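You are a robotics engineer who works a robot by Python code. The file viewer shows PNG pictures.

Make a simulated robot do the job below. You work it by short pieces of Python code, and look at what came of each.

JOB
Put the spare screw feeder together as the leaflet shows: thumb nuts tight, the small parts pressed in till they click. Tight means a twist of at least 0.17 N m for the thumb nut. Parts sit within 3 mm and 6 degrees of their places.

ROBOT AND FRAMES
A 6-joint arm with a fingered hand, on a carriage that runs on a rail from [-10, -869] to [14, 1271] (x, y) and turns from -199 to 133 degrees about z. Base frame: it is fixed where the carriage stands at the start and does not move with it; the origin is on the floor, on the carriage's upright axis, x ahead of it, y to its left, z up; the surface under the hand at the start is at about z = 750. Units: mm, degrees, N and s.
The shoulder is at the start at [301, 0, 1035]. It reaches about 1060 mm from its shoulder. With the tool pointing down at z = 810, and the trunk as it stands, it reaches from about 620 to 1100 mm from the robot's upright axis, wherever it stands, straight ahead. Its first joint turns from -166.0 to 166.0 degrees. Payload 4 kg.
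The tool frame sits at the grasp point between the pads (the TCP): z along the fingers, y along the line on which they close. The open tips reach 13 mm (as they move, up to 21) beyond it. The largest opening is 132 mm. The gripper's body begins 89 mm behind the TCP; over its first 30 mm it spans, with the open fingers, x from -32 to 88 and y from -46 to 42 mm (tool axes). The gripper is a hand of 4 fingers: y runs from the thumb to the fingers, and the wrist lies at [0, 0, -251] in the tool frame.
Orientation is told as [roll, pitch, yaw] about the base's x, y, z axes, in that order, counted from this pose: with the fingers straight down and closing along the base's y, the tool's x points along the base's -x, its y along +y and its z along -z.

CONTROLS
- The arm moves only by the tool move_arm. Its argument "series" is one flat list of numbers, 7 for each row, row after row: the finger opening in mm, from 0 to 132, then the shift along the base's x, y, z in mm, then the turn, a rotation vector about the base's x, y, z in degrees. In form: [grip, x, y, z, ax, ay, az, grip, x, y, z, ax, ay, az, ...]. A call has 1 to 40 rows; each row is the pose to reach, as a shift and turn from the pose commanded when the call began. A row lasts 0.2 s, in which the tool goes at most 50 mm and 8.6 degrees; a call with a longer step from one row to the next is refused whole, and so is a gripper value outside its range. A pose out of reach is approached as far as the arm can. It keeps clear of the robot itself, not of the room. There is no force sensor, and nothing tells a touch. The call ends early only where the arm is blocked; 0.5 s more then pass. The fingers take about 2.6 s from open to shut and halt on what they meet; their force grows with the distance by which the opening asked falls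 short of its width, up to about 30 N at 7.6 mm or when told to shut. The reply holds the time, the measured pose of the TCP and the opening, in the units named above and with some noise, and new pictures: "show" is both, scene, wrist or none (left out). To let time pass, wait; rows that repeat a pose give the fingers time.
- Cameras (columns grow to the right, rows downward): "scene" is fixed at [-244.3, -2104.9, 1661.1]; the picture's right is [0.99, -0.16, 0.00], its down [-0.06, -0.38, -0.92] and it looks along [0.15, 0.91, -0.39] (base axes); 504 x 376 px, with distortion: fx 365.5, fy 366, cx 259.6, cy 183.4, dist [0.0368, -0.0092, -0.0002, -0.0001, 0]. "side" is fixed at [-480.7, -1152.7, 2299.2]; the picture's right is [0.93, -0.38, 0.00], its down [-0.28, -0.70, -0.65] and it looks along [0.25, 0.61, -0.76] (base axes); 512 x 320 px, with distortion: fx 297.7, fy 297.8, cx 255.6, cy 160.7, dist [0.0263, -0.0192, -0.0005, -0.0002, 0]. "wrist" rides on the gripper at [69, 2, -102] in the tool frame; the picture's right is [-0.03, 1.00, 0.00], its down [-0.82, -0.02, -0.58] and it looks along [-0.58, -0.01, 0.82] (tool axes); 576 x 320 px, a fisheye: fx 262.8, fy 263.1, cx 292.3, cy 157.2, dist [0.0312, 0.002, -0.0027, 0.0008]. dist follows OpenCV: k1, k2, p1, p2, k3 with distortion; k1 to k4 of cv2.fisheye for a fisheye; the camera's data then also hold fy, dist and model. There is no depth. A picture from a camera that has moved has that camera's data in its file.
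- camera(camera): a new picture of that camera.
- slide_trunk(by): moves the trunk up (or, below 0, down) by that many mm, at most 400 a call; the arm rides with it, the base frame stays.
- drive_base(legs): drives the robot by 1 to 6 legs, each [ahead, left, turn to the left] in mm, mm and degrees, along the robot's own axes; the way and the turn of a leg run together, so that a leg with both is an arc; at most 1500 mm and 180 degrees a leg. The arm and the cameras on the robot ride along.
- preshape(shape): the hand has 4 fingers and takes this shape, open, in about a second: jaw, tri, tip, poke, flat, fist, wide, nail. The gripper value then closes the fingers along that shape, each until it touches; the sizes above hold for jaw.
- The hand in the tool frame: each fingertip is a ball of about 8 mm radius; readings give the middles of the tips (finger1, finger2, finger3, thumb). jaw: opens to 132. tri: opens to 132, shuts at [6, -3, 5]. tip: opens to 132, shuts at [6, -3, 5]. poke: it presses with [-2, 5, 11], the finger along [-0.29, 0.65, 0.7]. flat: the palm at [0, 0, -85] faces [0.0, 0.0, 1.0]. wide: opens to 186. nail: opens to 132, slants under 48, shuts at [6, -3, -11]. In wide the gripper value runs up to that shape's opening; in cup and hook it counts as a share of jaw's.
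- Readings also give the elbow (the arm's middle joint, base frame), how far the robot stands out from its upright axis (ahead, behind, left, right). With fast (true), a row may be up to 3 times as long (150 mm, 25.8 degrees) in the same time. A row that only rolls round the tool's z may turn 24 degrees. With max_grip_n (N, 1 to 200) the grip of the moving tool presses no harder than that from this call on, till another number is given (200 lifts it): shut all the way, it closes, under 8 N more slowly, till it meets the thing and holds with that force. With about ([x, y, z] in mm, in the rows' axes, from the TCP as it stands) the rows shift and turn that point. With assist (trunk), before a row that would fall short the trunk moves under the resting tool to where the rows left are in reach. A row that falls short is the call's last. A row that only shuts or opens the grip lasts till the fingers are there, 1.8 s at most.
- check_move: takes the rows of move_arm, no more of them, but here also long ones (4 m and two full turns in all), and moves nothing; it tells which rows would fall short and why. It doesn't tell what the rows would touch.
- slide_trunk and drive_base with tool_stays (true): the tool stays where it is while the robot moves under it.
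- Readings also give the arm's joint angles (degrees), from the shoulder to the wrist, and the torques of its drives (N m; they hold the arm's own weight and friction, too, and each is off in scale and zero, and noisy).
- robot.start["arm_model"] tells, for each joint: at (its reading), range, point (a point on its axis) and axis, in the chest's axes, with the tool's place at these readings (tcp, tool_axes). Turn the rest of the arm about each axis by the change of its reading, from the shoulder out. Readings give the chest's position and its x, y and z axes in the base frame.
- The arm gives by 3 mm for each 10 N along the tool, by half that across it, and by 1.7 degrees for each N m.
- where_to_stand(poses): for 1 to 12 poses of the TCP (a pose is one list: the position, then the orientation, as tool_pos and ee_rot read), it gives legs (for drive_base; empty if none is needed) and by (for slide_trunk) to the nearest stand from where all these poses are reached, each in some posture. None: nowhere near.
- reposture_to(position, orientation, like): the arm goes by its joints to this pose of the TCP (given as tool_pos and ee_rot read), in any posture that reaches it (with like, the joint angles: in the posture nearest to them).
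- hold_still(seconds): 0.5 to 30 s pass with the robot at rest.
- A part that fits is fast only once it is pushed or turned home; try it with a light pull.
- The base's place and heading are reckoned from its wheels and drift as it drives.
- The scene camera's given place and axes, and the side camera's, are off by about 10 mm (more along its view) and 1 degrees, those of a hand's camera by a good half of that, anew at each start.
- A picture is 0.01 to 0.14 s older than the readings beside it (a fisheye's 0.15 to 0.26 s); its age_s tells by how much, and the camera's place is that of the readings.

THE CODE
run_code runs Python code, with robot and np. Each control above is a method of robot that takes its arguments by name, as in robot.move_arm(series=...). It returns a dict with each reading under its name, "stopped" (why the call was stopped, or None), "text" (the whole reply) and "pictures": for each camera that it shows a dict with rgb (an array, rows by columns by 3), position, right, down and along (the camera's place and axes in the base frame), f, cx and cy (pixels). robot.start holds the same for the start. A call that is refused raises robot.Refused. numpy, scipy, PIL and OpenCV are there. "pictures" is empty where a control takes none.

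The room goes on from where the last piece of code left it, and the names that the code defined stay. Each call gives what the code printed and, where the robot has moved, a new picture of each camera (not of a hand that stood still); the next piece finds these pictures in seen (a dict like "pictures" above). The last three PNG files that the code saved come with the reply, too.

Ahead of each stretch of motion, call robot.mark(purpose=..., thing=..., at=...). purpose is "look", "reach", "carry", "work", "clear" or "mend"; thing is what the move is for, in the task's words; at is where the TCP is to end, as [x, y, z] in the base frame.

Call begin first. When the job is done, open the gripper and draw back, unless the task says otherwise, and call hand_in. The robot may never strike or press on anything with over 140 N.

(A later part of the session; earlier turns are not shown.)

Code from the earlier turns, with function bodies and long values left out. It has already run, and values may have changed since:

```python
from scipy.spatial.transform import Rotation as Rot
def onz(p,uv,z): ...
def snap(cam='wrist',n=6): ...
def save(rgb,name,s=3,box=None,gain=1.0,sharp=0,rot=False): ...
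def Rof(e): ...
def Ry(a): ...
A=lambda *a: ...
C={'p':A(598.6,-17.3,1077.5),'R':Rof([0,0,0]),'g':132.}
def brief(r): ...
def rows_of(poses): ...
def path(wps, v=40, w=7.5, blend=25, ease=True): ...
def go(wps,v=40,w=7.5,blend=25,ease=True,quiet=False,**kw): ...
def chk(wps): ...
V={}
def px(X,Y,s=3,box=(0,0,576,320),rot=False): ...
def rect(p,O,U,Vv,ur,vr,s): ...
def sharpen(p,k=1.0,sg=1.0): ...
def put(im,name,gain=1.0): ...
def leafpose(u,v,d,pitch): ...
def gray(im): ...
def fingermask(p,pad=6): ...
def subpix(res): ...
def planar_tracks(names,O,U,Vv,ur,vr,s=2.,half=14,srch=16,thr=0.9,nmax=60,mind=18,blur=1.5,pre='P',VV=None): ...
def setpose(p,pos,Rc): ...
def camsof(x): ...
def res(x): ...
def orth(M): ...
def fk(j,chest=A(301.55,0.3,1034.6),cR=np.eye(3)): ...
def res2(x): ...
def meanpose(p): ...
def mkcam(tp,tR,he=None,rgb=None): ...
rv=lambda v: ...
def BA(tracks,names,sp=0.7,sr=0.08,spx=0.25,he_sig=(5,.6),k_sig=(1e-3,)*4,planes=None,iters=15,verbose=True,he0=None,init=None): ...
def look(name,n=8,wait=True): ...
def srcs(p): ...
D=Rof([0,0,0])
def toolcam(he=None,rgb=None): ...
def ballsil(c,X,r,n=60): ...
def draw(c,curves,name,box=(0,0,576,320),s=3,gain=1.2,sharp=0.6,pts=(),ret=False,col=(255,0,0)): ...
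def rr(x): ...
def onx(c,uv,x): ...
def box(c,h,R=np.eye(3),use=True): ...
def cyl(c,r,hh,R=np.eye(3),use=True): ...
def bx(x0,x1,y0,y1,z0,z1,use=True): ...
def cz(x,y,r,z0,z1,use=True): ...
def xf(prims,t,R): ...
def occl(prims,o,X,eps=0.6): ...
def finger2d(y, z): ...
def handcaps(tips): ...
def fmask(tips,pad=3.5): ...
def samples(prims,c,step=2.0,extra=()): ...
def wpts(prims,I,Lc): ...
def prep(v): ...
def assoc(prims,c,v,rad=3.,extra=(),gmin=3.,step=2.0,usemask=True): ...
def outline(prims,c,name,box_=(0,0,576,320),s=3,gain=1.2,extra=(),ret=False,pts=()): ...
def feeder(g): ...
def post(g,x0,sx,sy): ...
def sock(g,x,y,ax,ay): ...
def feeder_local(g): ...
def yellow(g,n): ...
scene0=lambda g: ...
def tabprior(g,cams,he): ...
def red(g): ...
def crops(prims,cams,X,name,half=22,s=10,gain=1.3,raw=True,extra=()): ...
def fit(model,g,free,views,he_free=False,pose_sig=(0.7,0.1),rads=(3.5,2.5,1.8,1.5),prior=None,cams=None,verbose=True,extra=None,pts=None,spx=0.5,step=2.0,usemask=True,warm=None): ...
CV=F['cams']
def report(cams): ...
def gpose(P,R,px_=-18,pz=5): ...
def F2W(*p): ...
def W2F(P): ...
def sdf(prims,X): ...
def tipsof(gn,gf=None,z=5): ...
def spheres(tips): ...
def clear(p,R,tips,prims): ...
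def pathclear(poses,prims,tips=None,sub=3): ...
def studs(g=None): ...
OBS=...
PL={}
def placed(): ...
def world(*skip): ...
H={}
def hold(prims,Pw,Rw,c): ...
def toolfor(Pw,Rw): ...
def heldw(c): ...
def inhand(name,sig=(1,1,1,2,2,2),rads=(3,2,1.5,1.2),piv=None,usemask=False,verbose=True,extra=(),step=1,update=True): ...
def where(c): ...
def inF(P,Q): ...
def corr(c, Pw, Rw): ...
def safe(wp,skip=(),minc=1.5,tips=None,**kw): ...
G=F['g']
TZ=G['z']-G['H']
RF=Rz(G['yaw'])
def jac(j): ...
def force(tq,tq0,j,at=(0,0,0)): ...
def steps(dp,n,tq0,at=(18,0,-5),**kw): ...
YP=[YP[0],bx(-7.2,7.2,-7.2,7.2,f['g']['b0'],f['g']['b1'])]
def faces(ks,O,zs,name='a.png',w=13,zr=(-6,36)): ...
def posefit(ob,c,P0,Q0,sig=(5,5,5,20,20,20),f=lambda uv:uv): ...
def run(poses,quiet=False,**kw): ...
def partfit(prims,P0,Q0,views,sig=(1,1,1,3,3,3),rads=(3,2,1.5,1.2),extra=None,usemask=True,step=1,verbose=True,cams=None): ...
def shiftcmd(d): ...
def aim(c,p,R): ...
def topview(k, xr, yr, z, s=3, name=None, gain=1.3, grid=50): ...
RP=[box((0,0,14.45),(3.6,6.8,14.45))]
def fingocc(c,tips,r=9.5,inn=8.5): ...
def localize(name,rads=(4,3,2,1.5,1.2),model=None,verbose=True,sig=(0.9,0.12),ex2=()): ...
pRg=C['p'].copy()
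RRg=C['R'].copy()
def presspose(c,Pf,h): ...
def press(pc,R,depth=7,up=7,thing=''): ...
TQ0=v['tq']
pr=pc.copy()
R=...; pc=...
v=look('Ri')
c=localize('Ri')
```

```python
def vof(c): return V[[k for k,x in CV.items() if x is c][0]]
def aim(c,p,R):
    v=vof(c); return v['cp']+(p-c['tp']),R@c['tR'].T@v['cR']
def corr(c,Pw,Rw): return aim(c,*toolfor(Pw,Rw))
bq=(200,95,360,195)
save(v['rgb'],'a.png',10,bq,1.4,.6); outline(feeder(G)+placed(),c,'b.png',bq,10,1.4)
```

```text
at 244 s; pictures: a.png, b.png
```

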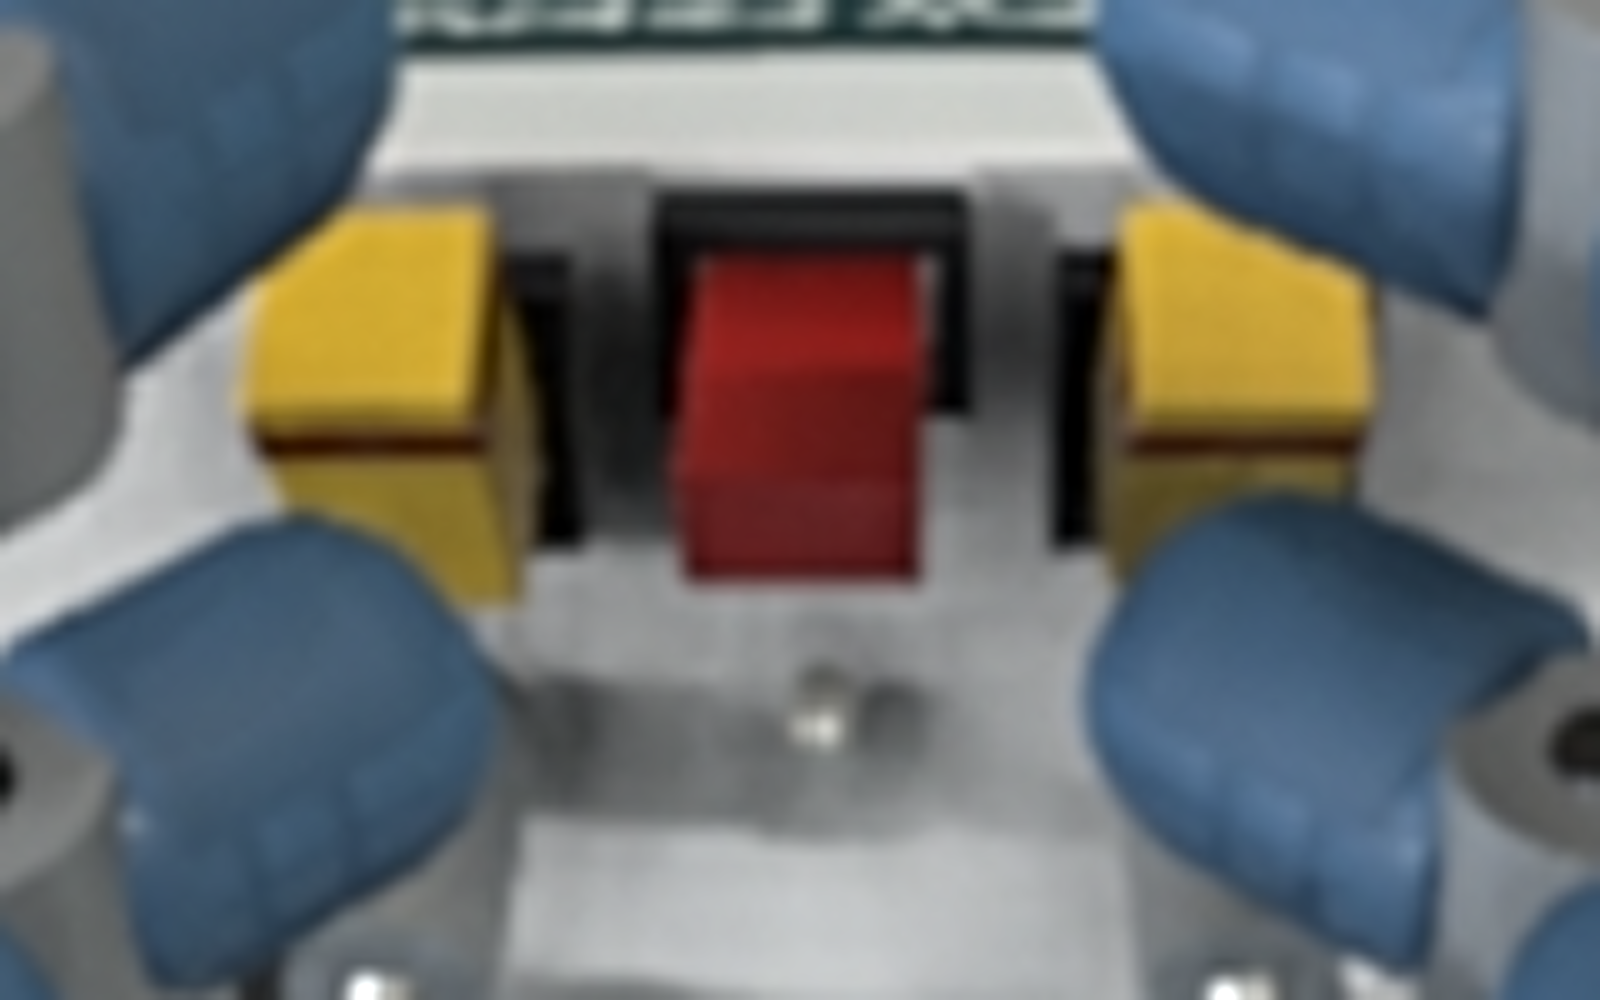

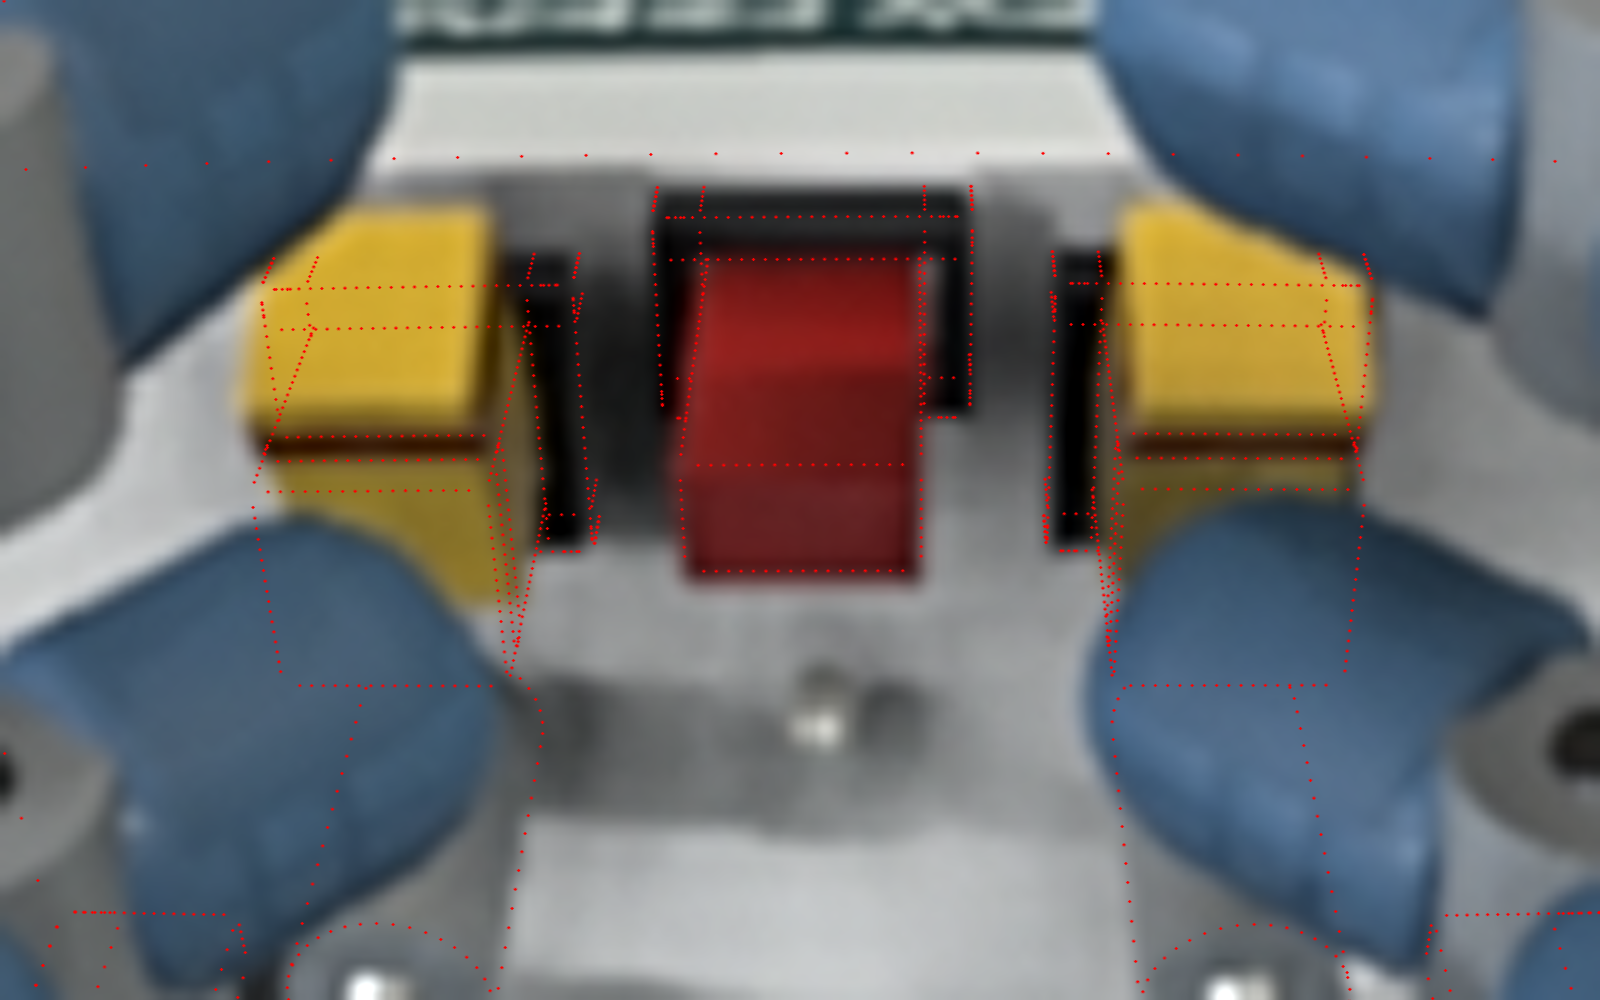

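```python
fq=lambda uv:px(*uv,10,bq)
o2=[((-7.15,7.15,25),(492,207)),((7.15,7.15,25),(470,408)),((7.15,-7.15,25),(243,412)),((7.15,7.15,0),(520,604)),((7.15,0,20.3),(372,445))]
o1=[((-7.15,-7.15,25),(1122,203)),((7.15,-7.15,25),(1140,408)),((7.15,7.15,25),(1377,408)),((7.15,0,20.3),(1245,443))]
TP={}
for nm,ob,y in(('y2',o2,-25.8),('y1',o1,25.8)):
    P,Q=posefit(ob,c,F2W(16,y,7),RF@Ry(-50),sig=(3,2,3,3,20,3),f=fq); print(inF(P,Q))
    P,Q=partfit(YP,P,Q,['Ri'],(2,1,2,3,5,3),extra=fingocc(c,v['tips'],10.5),usemask=False,rads=(1.8,1.5,1.2)); print(inF(P,Q)); TP[nm]=(P,Q)
    print('front-bottom',W2F(P+Q@A(-7.15,0,0)),'rear-bottom',W2F(P+Q@A(7.15,0,0)),'front-top',W2F(P+Q@A(-7.15,0,25)),'com',W2F(P+Q@A(0,0,12.5)))
outline(feeder(G)+PL['red']+xf(YP,*TP['y1'])+xf(YP,*TP['y2']),c,'b.png',bq,10,1.4)
S1=snap('scene',12); D1=snap('side',12)
save(S1['rgb'],'a.png',20,(350,175,400,215),1.2,1); 
```

```text
resid 0.63
(array([ 23.84, -26.88,   5.25]), array([ -2.51, -62.01,   1.42]))
tx=0.96(0.83) ty=0.17(0.26) tz=-1.65(1.21) ax=0.15(0.78) ay=-0.30(1.46) az=1.59(0.63)
   Ri 153 med 0.25 
(array([ 24.8 , -26.69,   3.6 ]), array([ -2.2 , -62.31,   2.74]))
front-bottom [ 21.48 -26.85  -2.73] rear-bottom [ 28.12 -26.53   9.93] front-top [ -0.66 -26.95   8.88] com [ 13.73 -26.74   9.41]
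resid 0.38
(array([22.85, 25.71,  4.75]), array([ -3.26, -59.19,   2.39]))
tx=0.42(1.00) ty=0.31(0.21) tz=-1.09(1.30) ax=0.74(0.85) ay=0.63(1.72) az=-0.14(0.92)
   Ri 125 med 0.21 
(array([23.26, 26.02,  3.67]), array([ -1.8 , -58.57,   1.01]))
front-bottom [19.53 25.96 -2.43] rear-bottom [26.99 26.09  9.77] front-top [-1.8  26.37 10.6 ] com [12.6  26.23 10.18]
at 244 s; pictures: b.png, a.png
```

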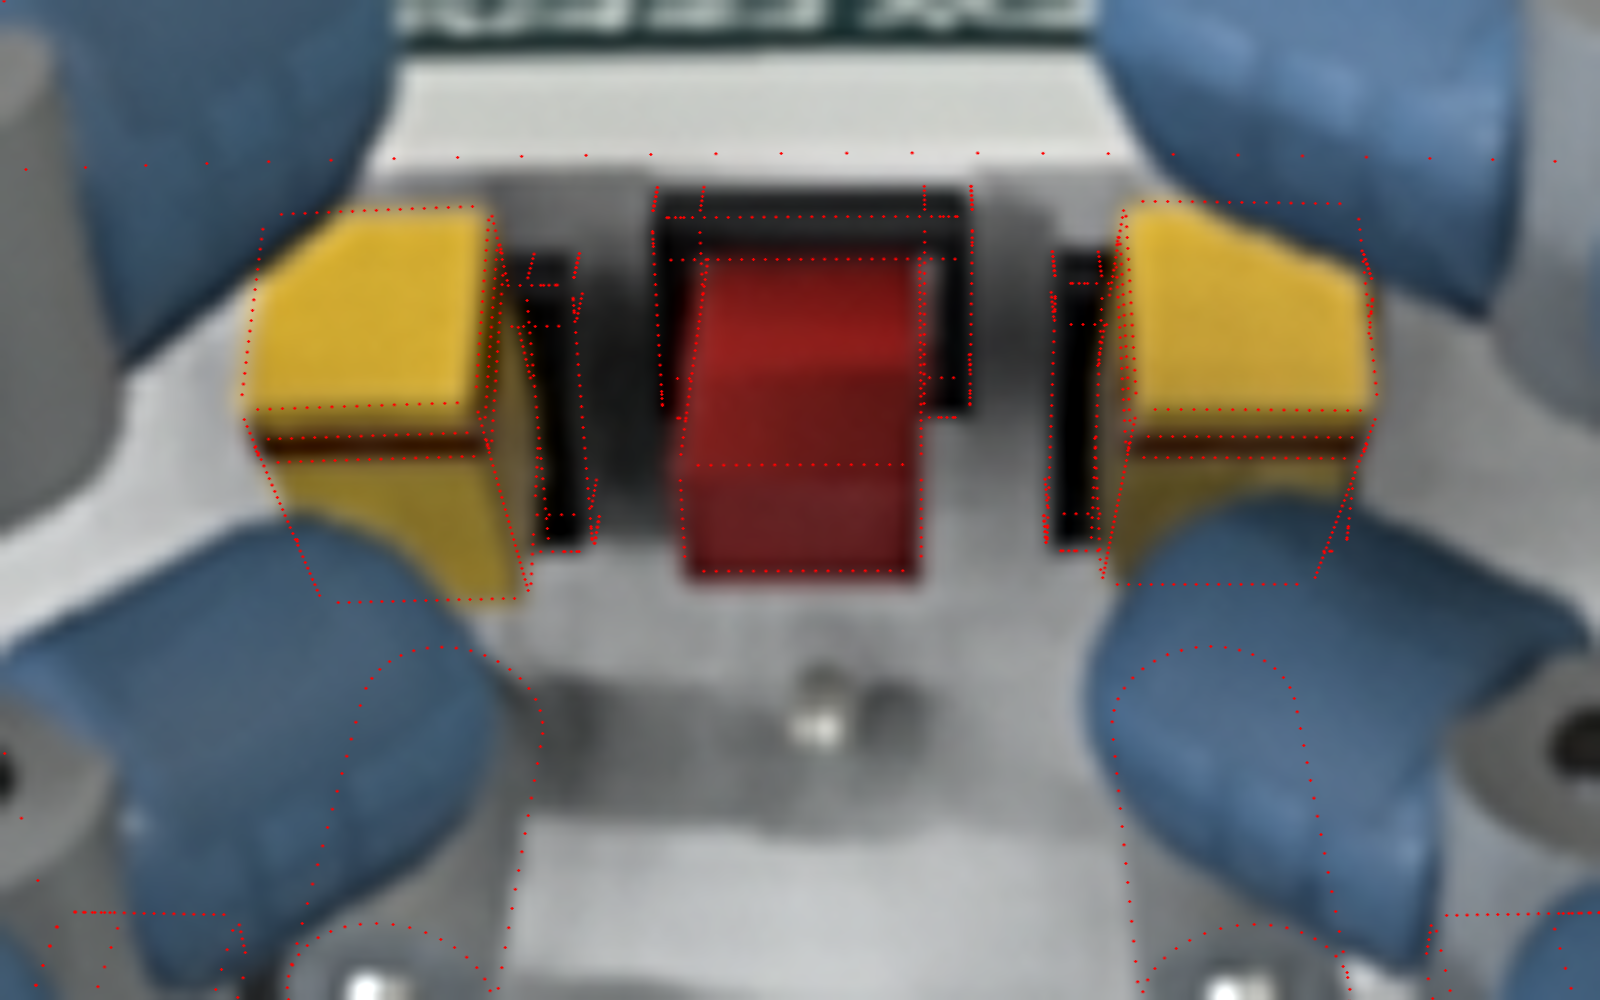

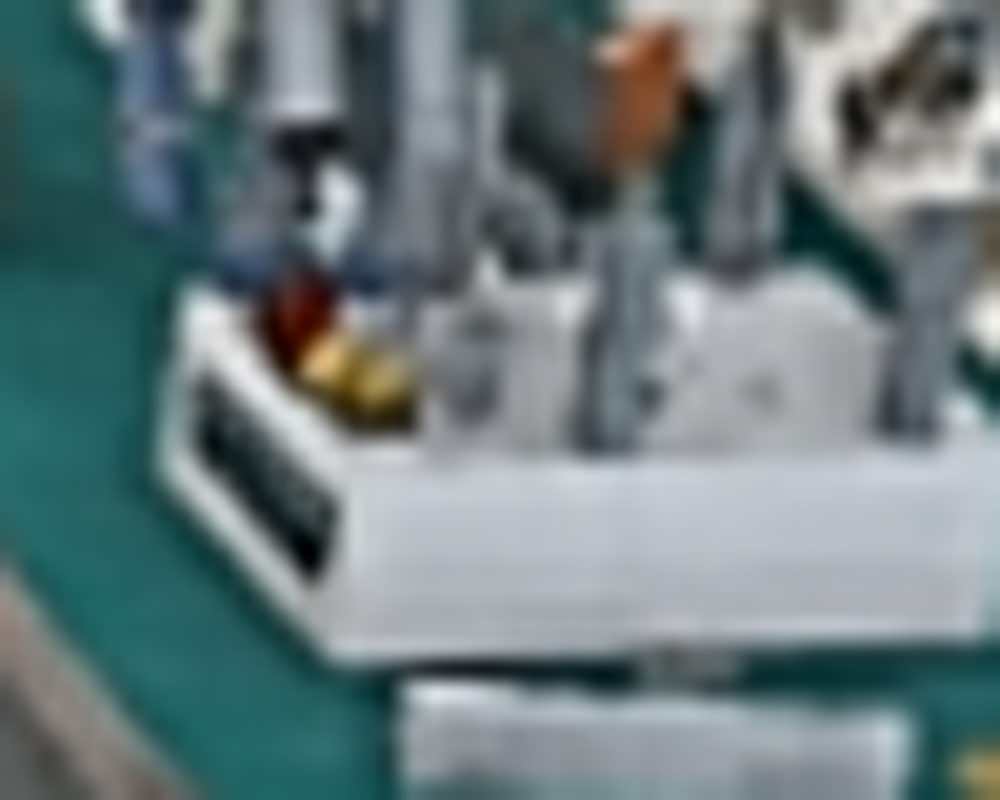

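```python
for nm in('y1','y2'):
    P,Q=TP[nm]; d=P-c['position']; e=W2F(P+Q@A(-7.15,0,0))[2]; P=P+d*(-e/d[2]); TP[nm]=(P,Q); PL[nm]=xf(YP,P,Q); print(inF(P,Q))
Pr,Qr=partfit(RP,F2W(9.26,0,1),RF,['Ri'],(.4,.5,1.5,3,2,3),extra=feeder(G),usemask=False,rads=(2,1.5,1.2)); print(inF(Pr,Qr))
R=Rof([0,0,G['yaw']]); pw=gpose(F2W(10.6,W2F(Pr)[1],27.3),R); print([clear(pw,R,tipsof(g_),PL['y1']+PL['y2'])[0].round(1) for g_ in(19,11)])
p1,R1=aim(c,pw,R)
robot.mark(purpose='mend',thing='red part',at=list(p1))
r=run([(p1+A(0,0,15),R1,24),(p1+A(0,0,10),R1,19),(p1+A(0,0,5),R1,19),(p1+A(0,0,1.5),R1,19)],quiet=True)
v=look('Rj'); c=localize('Rj'); print('pinch at',W2F(c['tp']+c['tR']@A(-18,0,5)))
outline(feeder(G)+PL['y1']+PL['y2']+xf(RP,Pr,Qr),c,'a.png',bq,10,1.4)
```

```text
(array([21.71, 25.7 ,  6.1 ]), array([ -1.8 , -58.57,   1.01]))
(array([ 23.03, -26.1 ,   6.33]), array([ -2.2 , -62.31,   2.74]))
tx=-0.14(0.38) ty=-0.47(0.25) tz=0.67(0.95) ax=-0.79(0.59) ay=-0.45(1.41) az=0.43(1.80)
   Ri 73 med 0.24 
(array([ 9.13, -0.47,  1.67]), array([-0.78, -0.46,  0.44]))
[np.float64(-2.6), np.float64(-1.1)]
Rj tool-cmd [0.92 0.61 0.13] [ 0.29  0.11 -0.24] tool-mean [-0.17 -0.09  0.02] [ 0.02 -0.01 -0.04]
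pinch at [11.29  0.09 28.59]
at 246 s; pictures: scene, wrist, side, a.png
```

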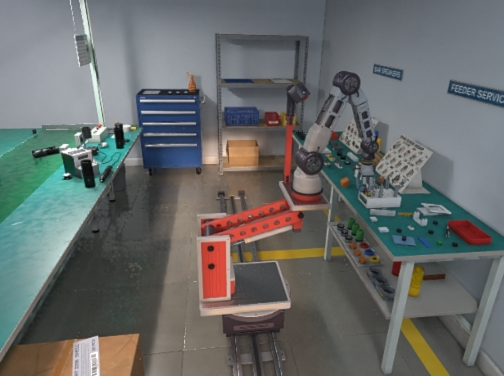

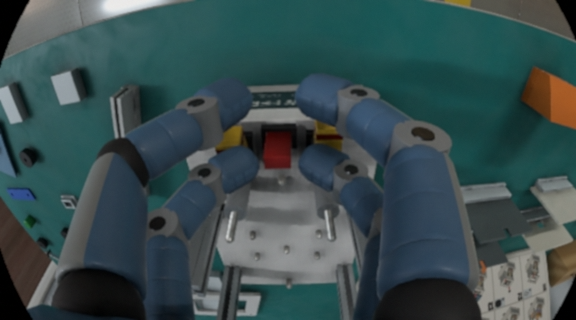

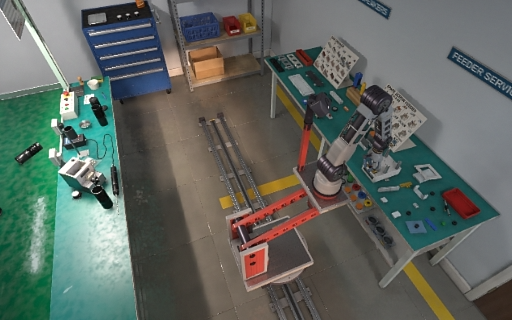

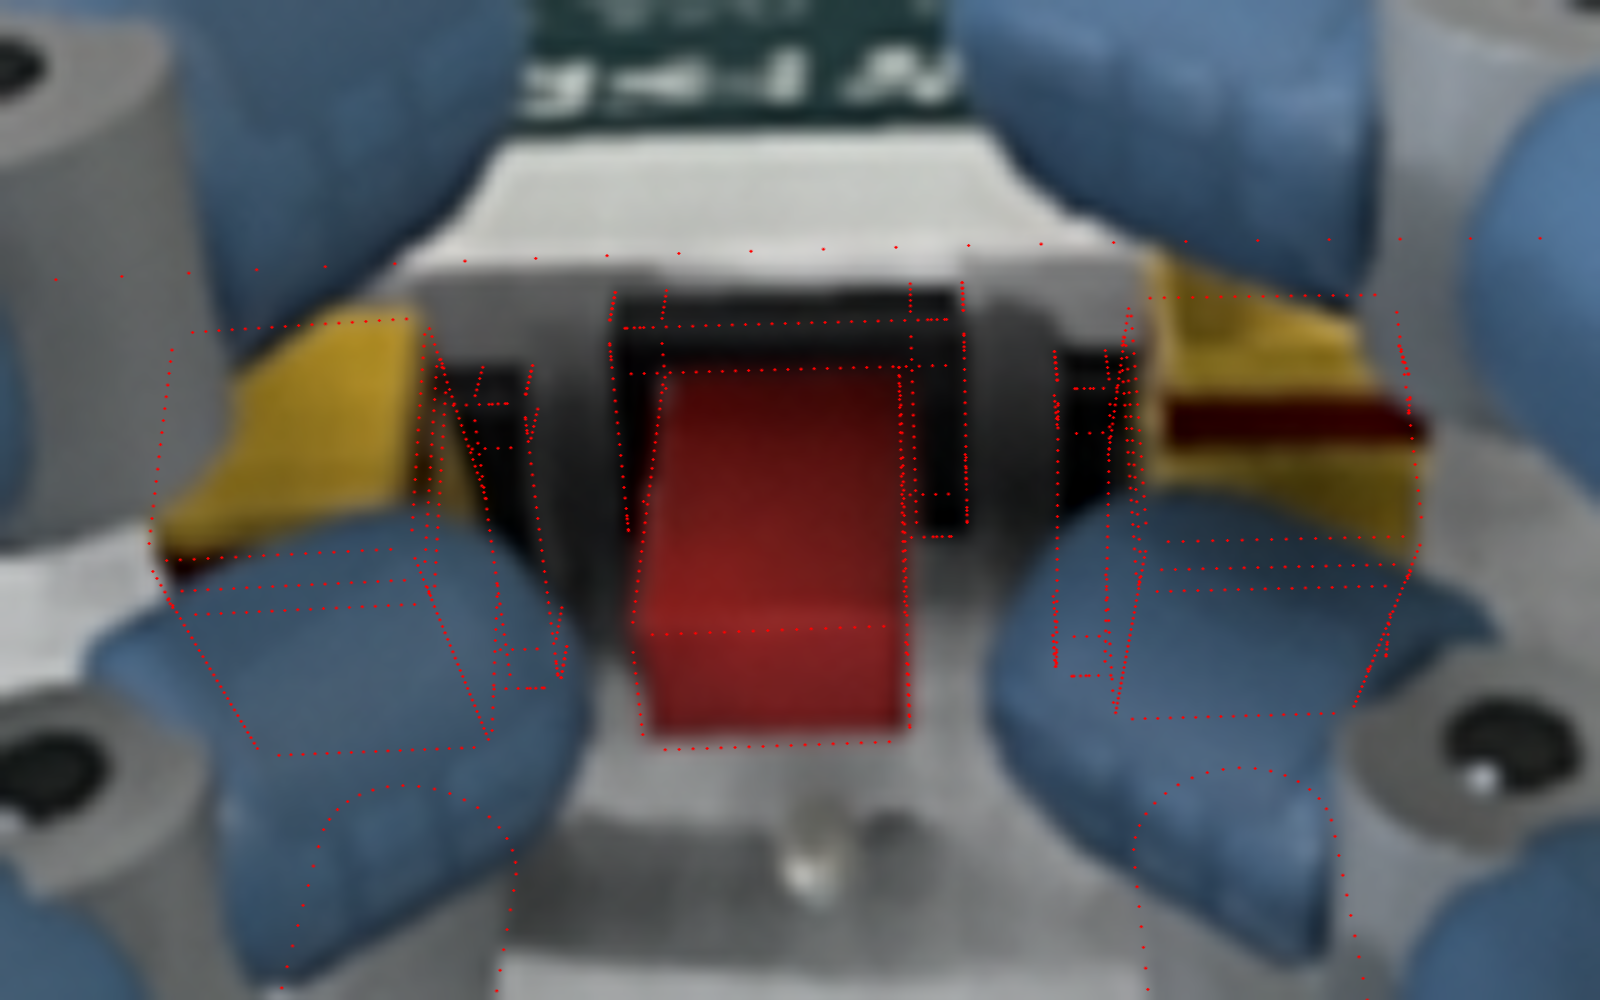

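```python
p1=C['p']+A(-1.0,-.5,0); R=C['R']
r=run([(p1,R,15),(p1+A(0,0,-2.3),R,15)],quiet=True)
r=run([(C['p'],R,4)],quiet=True,max_grip_n=8)
v=look('Rk'); c=localize('Rk'); print(v['tips'],'pinch at',W2F(c['tp']+c['tR']@A(-18,0,5)))
hold(RP,F2W(9.2,-.3,.6),RF,c); PL.pop('red')
r=run([(C['p']+A(0,0,z),R,4) for z in(2,6,12,20,28)],quiet=True)
v=look('Rl'); c=localize('Rl'); print(v['tips'])
outline(feeder(G)+heldw(c),c,'a.png',bq,10,1.4)
```

```text
Rk tool-cmd [0.63 0.16 0.47] [ 0.31  0.11 -0.25] tool-mean [-0.06 -0.19  0.12] [ 0.05  0.01 -0.04]
[[17.7, 4.9, 2.0], [-18.7, 13.1, 5.8], [-19.0, -10.4, 4.6], [17.8, -7.8, 3.2]] pinch at [10.02 -0.88 26.63]
Rl tool-cmd [ 0.31  0.19 -0.29] [ 0.33  0.1  -0.27] tool-mean [-0.35 -0.16  0.07] [ 0.05 -0.03 -0.06]
[[17.7, 4.9, 2.0], [-18.7, 13.1, 5.8], [-19.0, -10.4, 4.6], [17.8, -7.8, 3.2]]
at 258 s; pictures: scene, wrist, side, a.png
```

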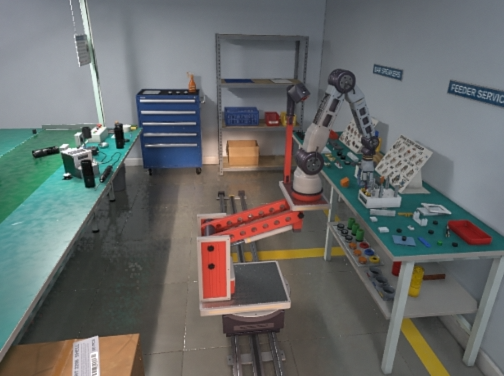

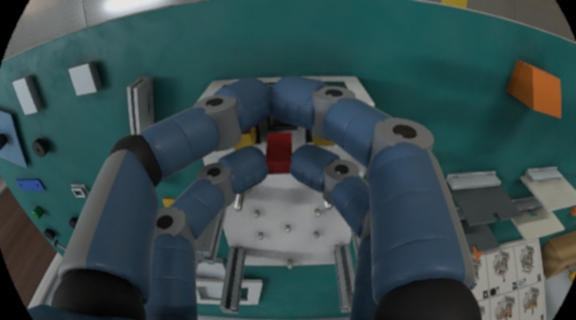

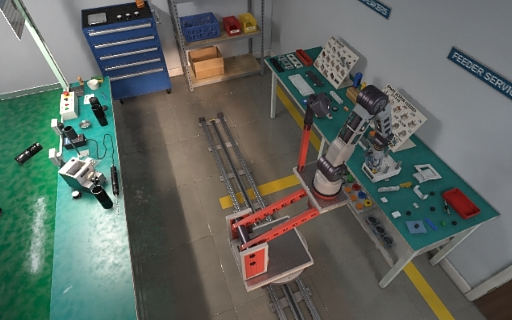

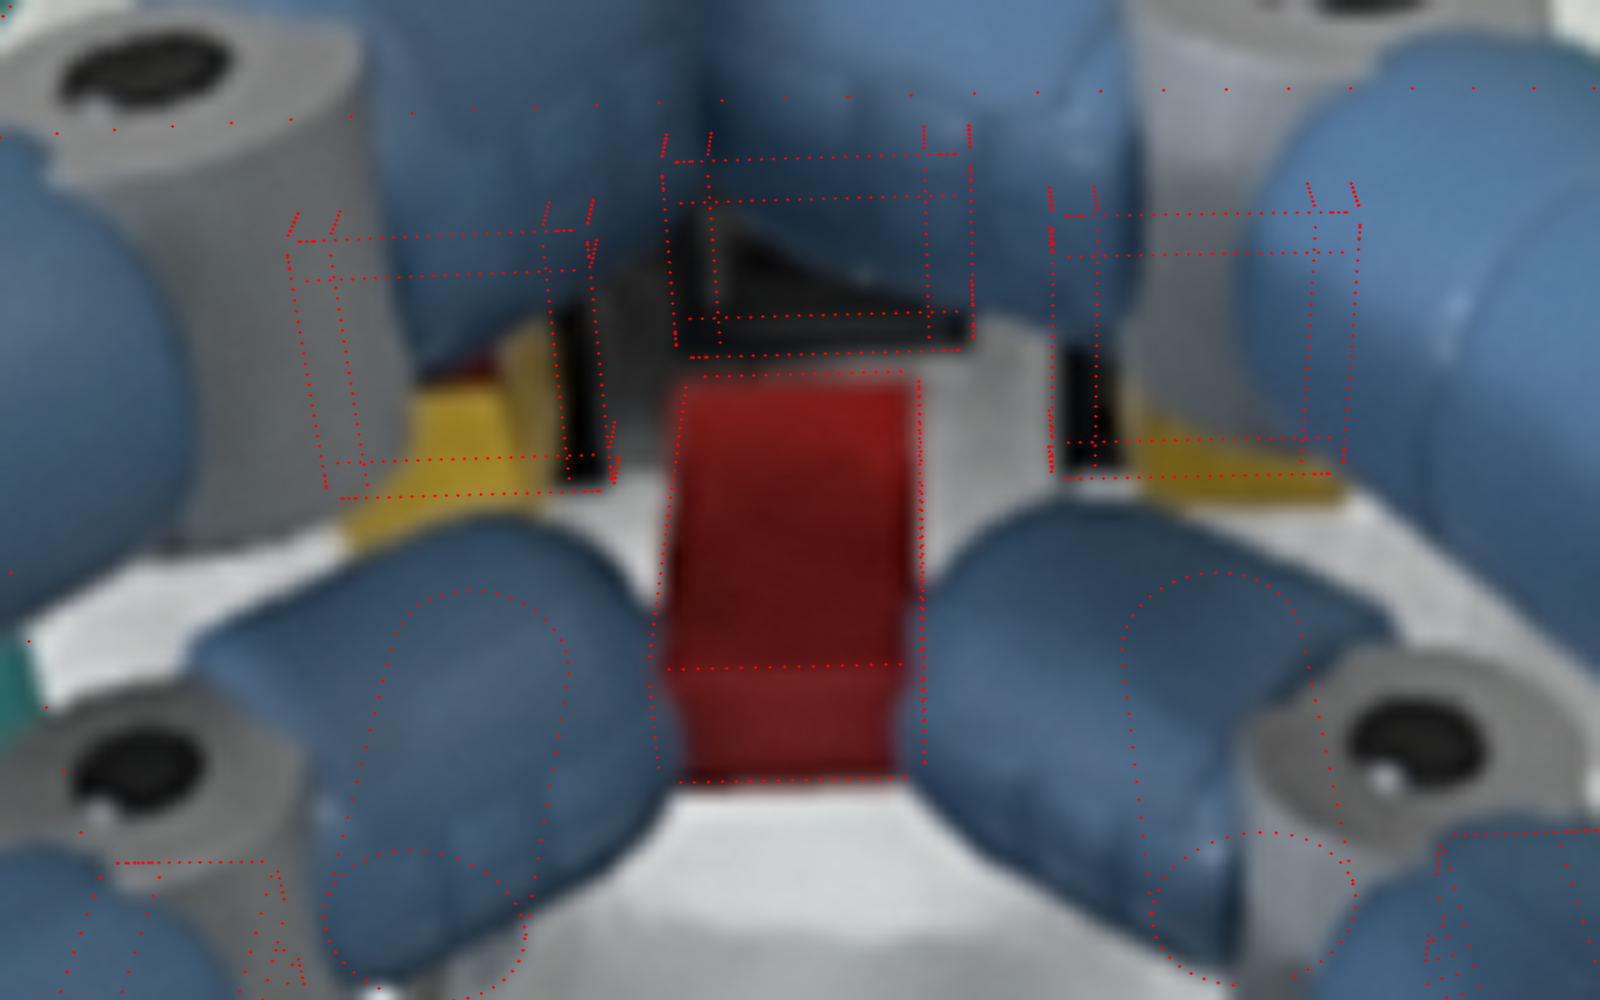

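```python
H['t']=H['t']+A(0,0,-.8)
p,R=toolfor(A(695,-527,TZ+1.0),RF); pc,Rc=aim(c,p,R)
robot.mark(purpose='mend',thing='red part',at=list(pc))
r=safe([((636,-400,880),None,None),(pc+A(-4,4,60),Rc,None),(pc+A(0,0,14),Rc,None),(pc+A(0,0,3),Rc,None)],tips=v['tips'],v=36,blend=18)
v=look('Rm'); c=localize('Rm'); tq0=v['tq']; P,Q=where(c); print(P-A(0,0,TZ))
p1=C['p']+A(0,0,-(P[2]-TZ)-.6)
r=run([(p1,C['R'],4),(p1,C['R'],24)],quiet=True); Pr,Qr=A(P[0],P[1],TZ),RF; H.clear(); OBS['red']=xf(RP,Pr,Qr)
R=Rof([0,0,G['yaw']]); p=gpose(F2W(8,0,62),R)
robot.mark(purpose='mend',thing='yellow parts',at=list(p))
r=safe([(C['p']+A(0,0,40),None,None),((640,-410,885),R,40),(p,R,60)],v=38,blend=18,minc=.5)
v=look('Ya'); c=localize('Ya'); save(v['rgb'],'a.png',10,(200,70,360,170),1.4,.6)
```

```text
clear (np.float64(20.8), 'row', 10, 'of', 11, 'prim', array([930.,   0., 725.]), 'hand', array([-18.,  13.,   6.]))
 part clear by row [7, 8, 28, 47, 64, 54, 54, 65, 57, 54, 54]
t 261.7 pos [677.8, -527.0, 783.4] rot [0.0, 0.4, -0.7] grip 10.1 stop None | cmd [ 677.5 -527.5  784.7] [-0.4  0.1 -0.5]
Rm tool-cmd [ 0.76 -0.56 -1.7 ] [ 0.24  0.11 -0.28] tool-mean [ 0.46 -1.25 -0.42] [-0.03 -0.03 -0.07]
[ 695.44 -527.8     2.59]
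clear (np.float64(5.1), 'row', 0, 'of', 10, 'prim', array([ 695., -528.,  765.]), 'hand', array([-18., -20.,   5.]))
t 267.6 pos [635.0, -295.6, 876.2] rot [0.1, 0.0, -1.2] grip 58.7 stop None | cmd [ 634.3 -296.   877.1] [ 0.   0.  -0.8]
Ya tool-cmd [ 1.17  0.05 -0.28] [ 0.16  0.05 -0.43] tool-mean [ 0.43 -0.17  0.27] [ 0.03  0.03 -0.06]
at 268 s; pictures: scene, wrist, side, a.png
```

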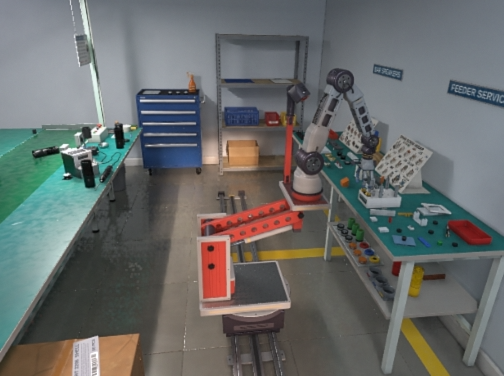

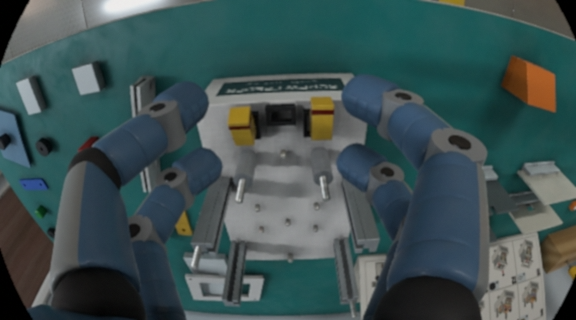

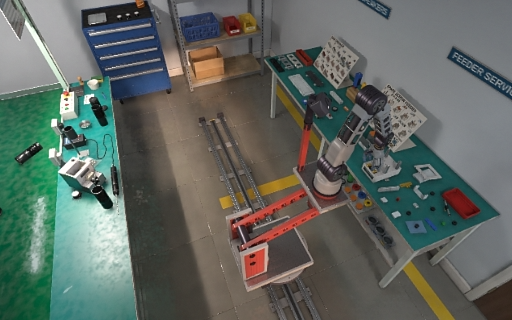

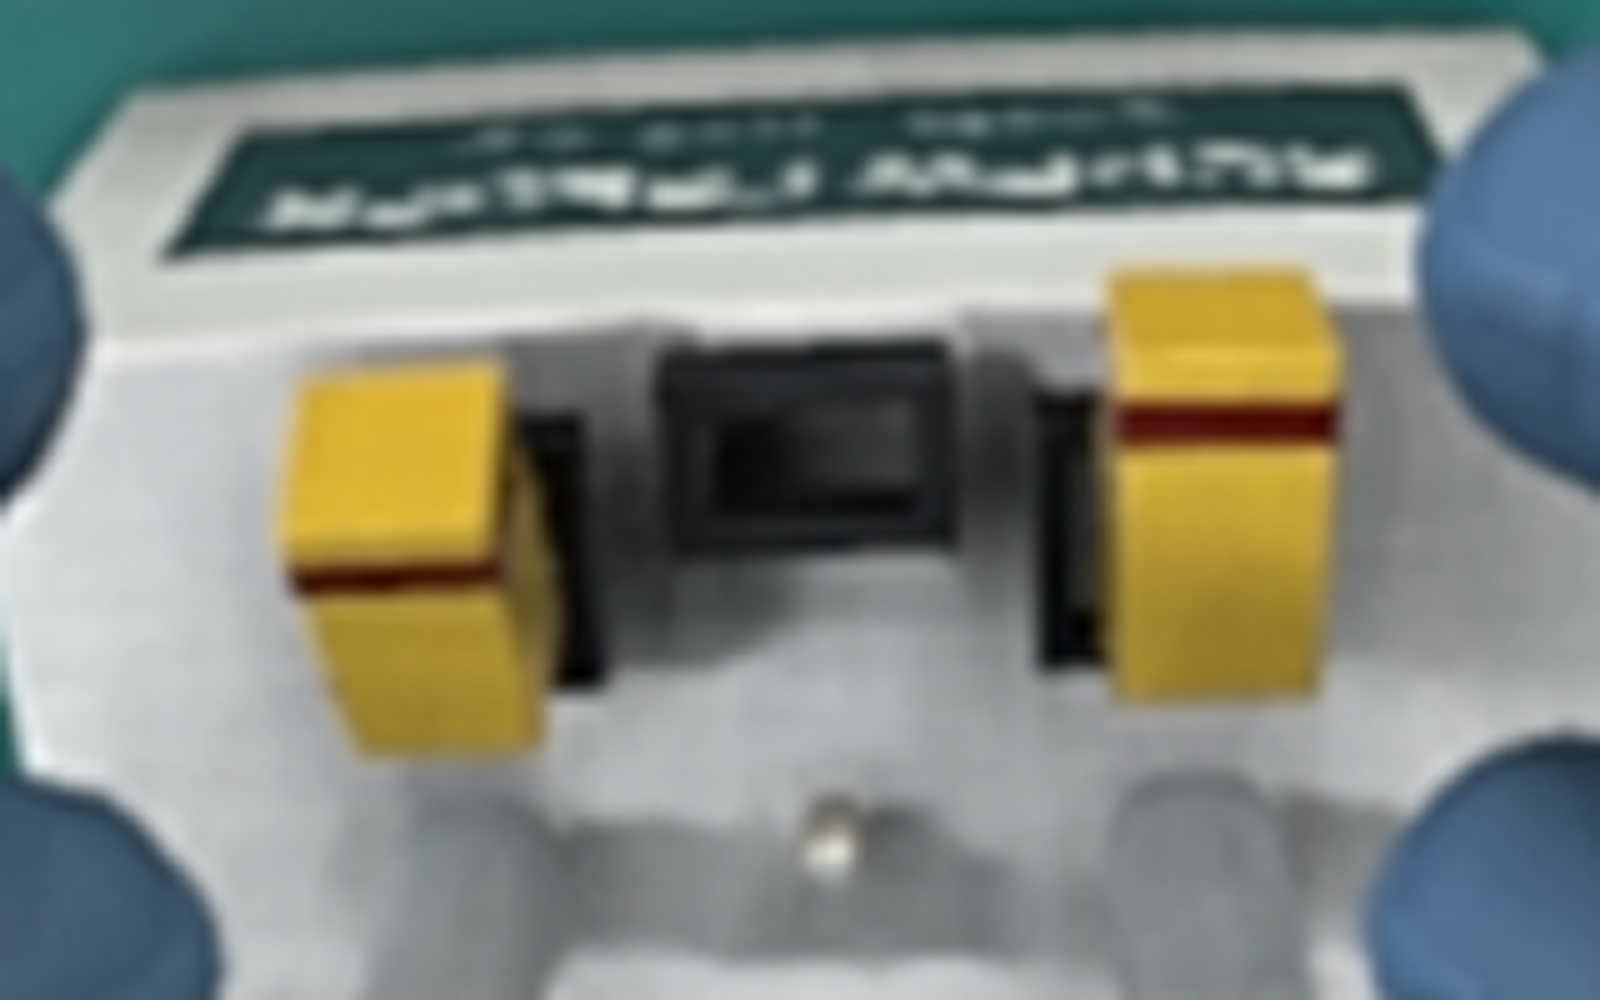

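```python
bq2=(200,70,360,170); fq=lambda uv:px(*uv,10,bq2)
o1=[((-7.15,-7.15,25),(1110,270)),((-7.15,7.15,25),(1309,268)),((7.15,7.15,25),(1340,350)),((7.15,-7.15,25),(1112,353)),((7.15,-7.15,0),(1114,705)),((7.15,7.15,0),(1317,700))]
P,Q=posefit(o1,c,F2W(24,28,12.55),RF@Ry(-90),sig=(4,3,.2,3,3,6),f=fq); TP['y1']=partfit(YP,P,Q,['Ya'],(2,1,.3,3,3,3),usemask=False,rads=(1.8,1.5,1.2)); print(inF(*TP['y1']),W2F(TP['y1'][0]+TP['y1'][1]@A(0,0,18)))
TP['y2']=partfit(YP,*TP['y2'],['Ya','Ri'],(1,1,.5,3,3,3),usemask=False,rads=(1.8,1.5,1.2),extra=lambda k:fingocc(CV[k],V[k]['tips'],10.5)); print(inF(*TP['y2']),W2F(TP['y2'][0]+TP['y2'][1]@A(0,0,18)))
for nm in TP: PL[nm]=xf(YP,*TP[nm])
outline(feeder(G)+placed(),c,'a.png',bq2,8,1.4)
S_=A(618,-163,TZ)
for pit in(46,64):
    R=Rof([0,pit,0]); p=gpose(S_+A(0,0,19),R); print(pit,clear(p,R,tipsof(24),world())); chk([(p+A(0,0,60),Rof([0,pit/2,0]),None),(p,R,None)])
R=Rof([0,-6,G['yaw']]); chk([(gpose(F2W(6,-26,15),R),R,None)]); chk([(gpose(F2W(6,28,14),R),R,None)]); chk([(gpose(S_+A(0,0,18),D),D,None)])
print(onz(CV['A2'],A(400,22),TZ),onz(CV['A2'],A(480,37),TZ))
```

```text
resid 0.74
tx=0.04(0.26) ty=0.19(0.16) tz=0.00(0.29) ax=1.82(0.82) ay=0.12(0.95) az=0.04(0.48)
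   Ya 203 med 0.35 
(array([21.13, 27.48, 12.57]), array([ 117.11,  -86.31, -117.38])) [ 3.14 27.58 12.04]
tx=1.49(0.33) ty=-0.23(0.14) tz=-0.14(0.43) ax=-0.05(0.58) ay=-3.34(0.67) az=0.20(0.45)
   Ya 175 med 0.28 
   Ri 152 med 0.26 
(array([ 24.53, -26.31,   6.19]), array([ -2.61, -65.64,   3.31])) [  8.13 -26.44  13.61]
46 (np.float64(11.148547985726111), np.int64(48), array([-18.,  20.,   5.]))
every row is in reach
fingertips at the last pose, as now bent (base frame): [[593.0, -125.0, 795.0], [618.0, -125.0, 769.0], [618.0, -201.0, 770.0], [593.0, -200.0, 795.0]]
64 (np.float64(11.148547985726111), np.int64(48), array([-18.,  20.,   5.]))
every row is in reach
fingertips at the last pose, as now bent (base frame): [[603.0, -125.0, 802.0], [618.0, -125.0, 769.0], [618.0, -201.0, 770.0], [602.0, -200.0, 802.0]]
every row is in reach
fingertips at the last pose, as now bent (base frame): [[615.0, -284.0, 822.0], [651.0, -284.0, 825.0], [650.0, -360.0, 825.0], [614.0, -359.0, 822.0]]
every row is in reach
fingertips at the last pose, as now bent (base frame): [[616.0, -230.0, 821.0], [652.0, -230.0, 824.0], [650.0, -306.0, 824.0], [615.0, -305.0, 821.0]]
every row is in reach
fingertips at the last pose, as now bent (base frame): [[583.0, -125.0, 769.0], [619.0, -125.0, 768.0], [618.0, -201.0, 768.0], [582.0, -200.0, 768.0]]
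[ 576.83 -196.95  750.1 ] [ 579.9  -101.32  750.1 ]
at 268 s; pictures: scene, wrist, side, a.png
```

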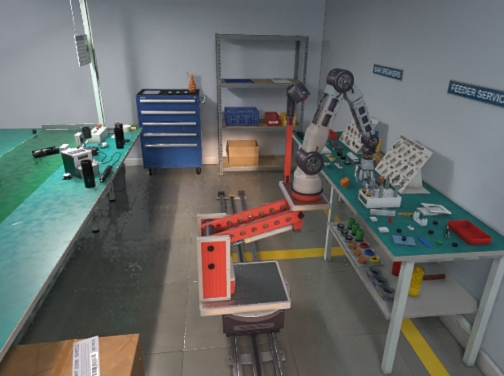

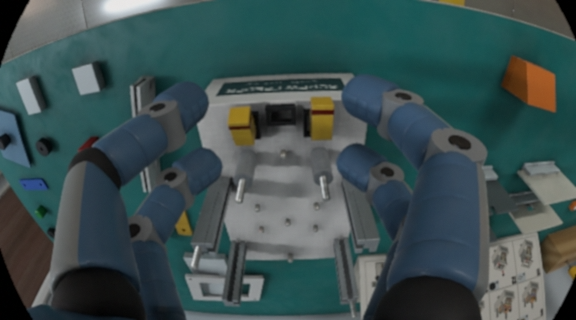

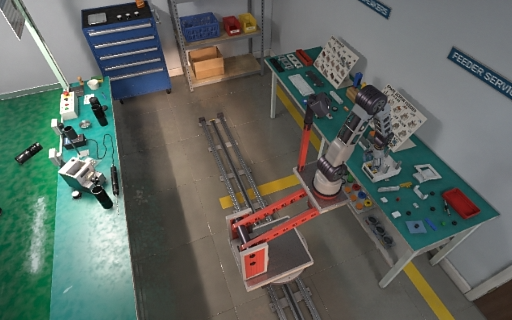

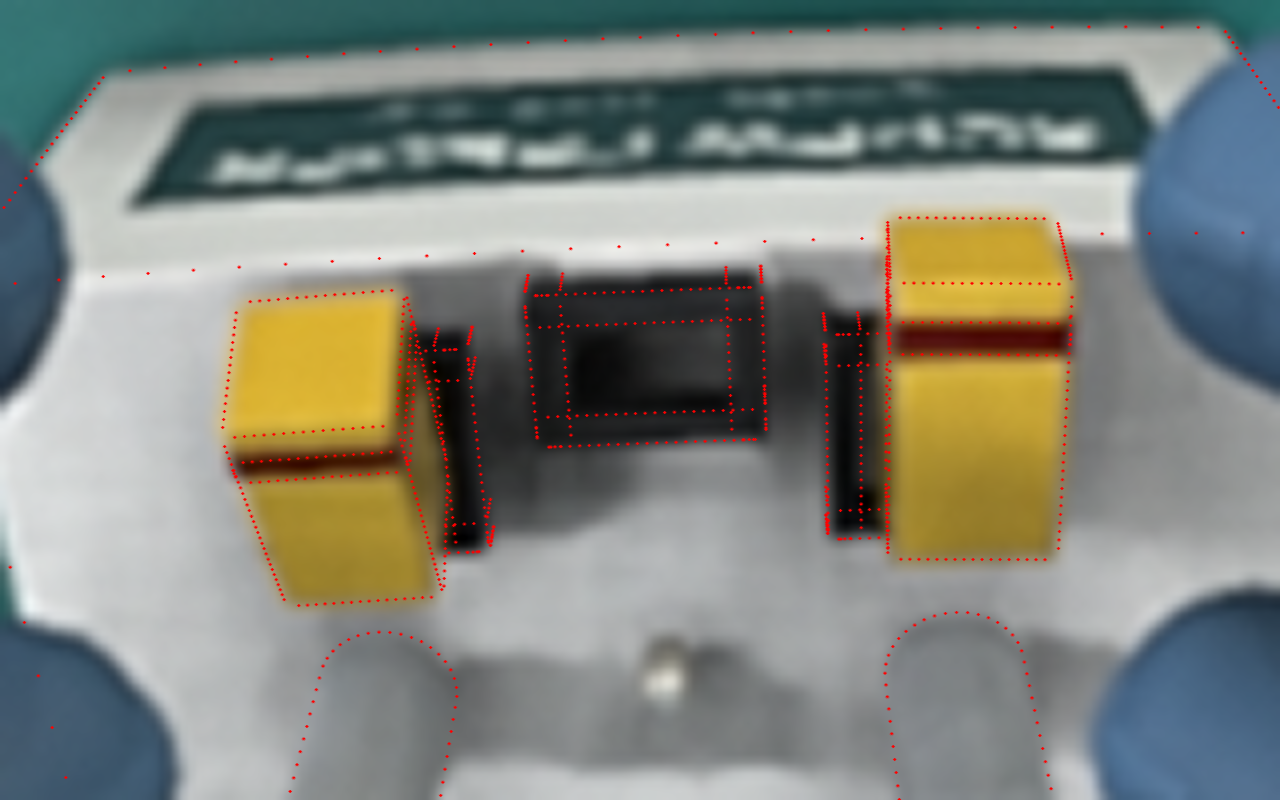

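```python
def pinchat(c): return c['tp']+c['tR']@A(-18,0,5)
P,Q=TP['y2']; R=Rof([0,-6,G['yaw']+1]); pw=gpose(P+Q@A(1,0,18.3),R); print(clear(pw,R,tipsof(22),world('y2')))
p1,R1=aim(c,pw,R)
robot.mark(purpose='mend',thing='second yellow part',at=list(p1))
r=safe([(p1+A(0,0,32),R1,23),(p1+A(0,0,14),R1,23),(p1+A(0,0,.5),R1,23)],v=14,blend=8,skip=('y2',),minc=.3)
v=look('Yb'); c=localize('Yb'); print('pinch in part',(pinchat(c)-P)@Q)
outline(feeder(G)+placed(),c,'a.png',(200,100,400,220),7,1.4)
```

```text
(np.float64(1.2250241358907132), np.int64(33), array([-18.,  19.,   5.]))
clear (np.float64(2.0), 'row', 7, 'of', 8, 'prim', array([ 653., -305.,  813.]), 'hand', array([-18.,  20.,   5.]))
t 270.2 pos [633.0, -323.1, 828.4] rot [-0.1, -6.2, 0.3] grip 22.6 stop None | cmd [ 632.6 -322.8  828.6] [-0.2 -6.1  0.6]
Yb tool-cmd [ 0.63 -0.14  0.31] [ 0.19 -0.09 -0.31] tool-mean [-0.01 -0.22  0.04] [ 0.03 -0.04 -0.03]
pinch in part [ 1.81 -0.17 19.25]
at 271 s; pictures: scene, wrist, side, a.png
```

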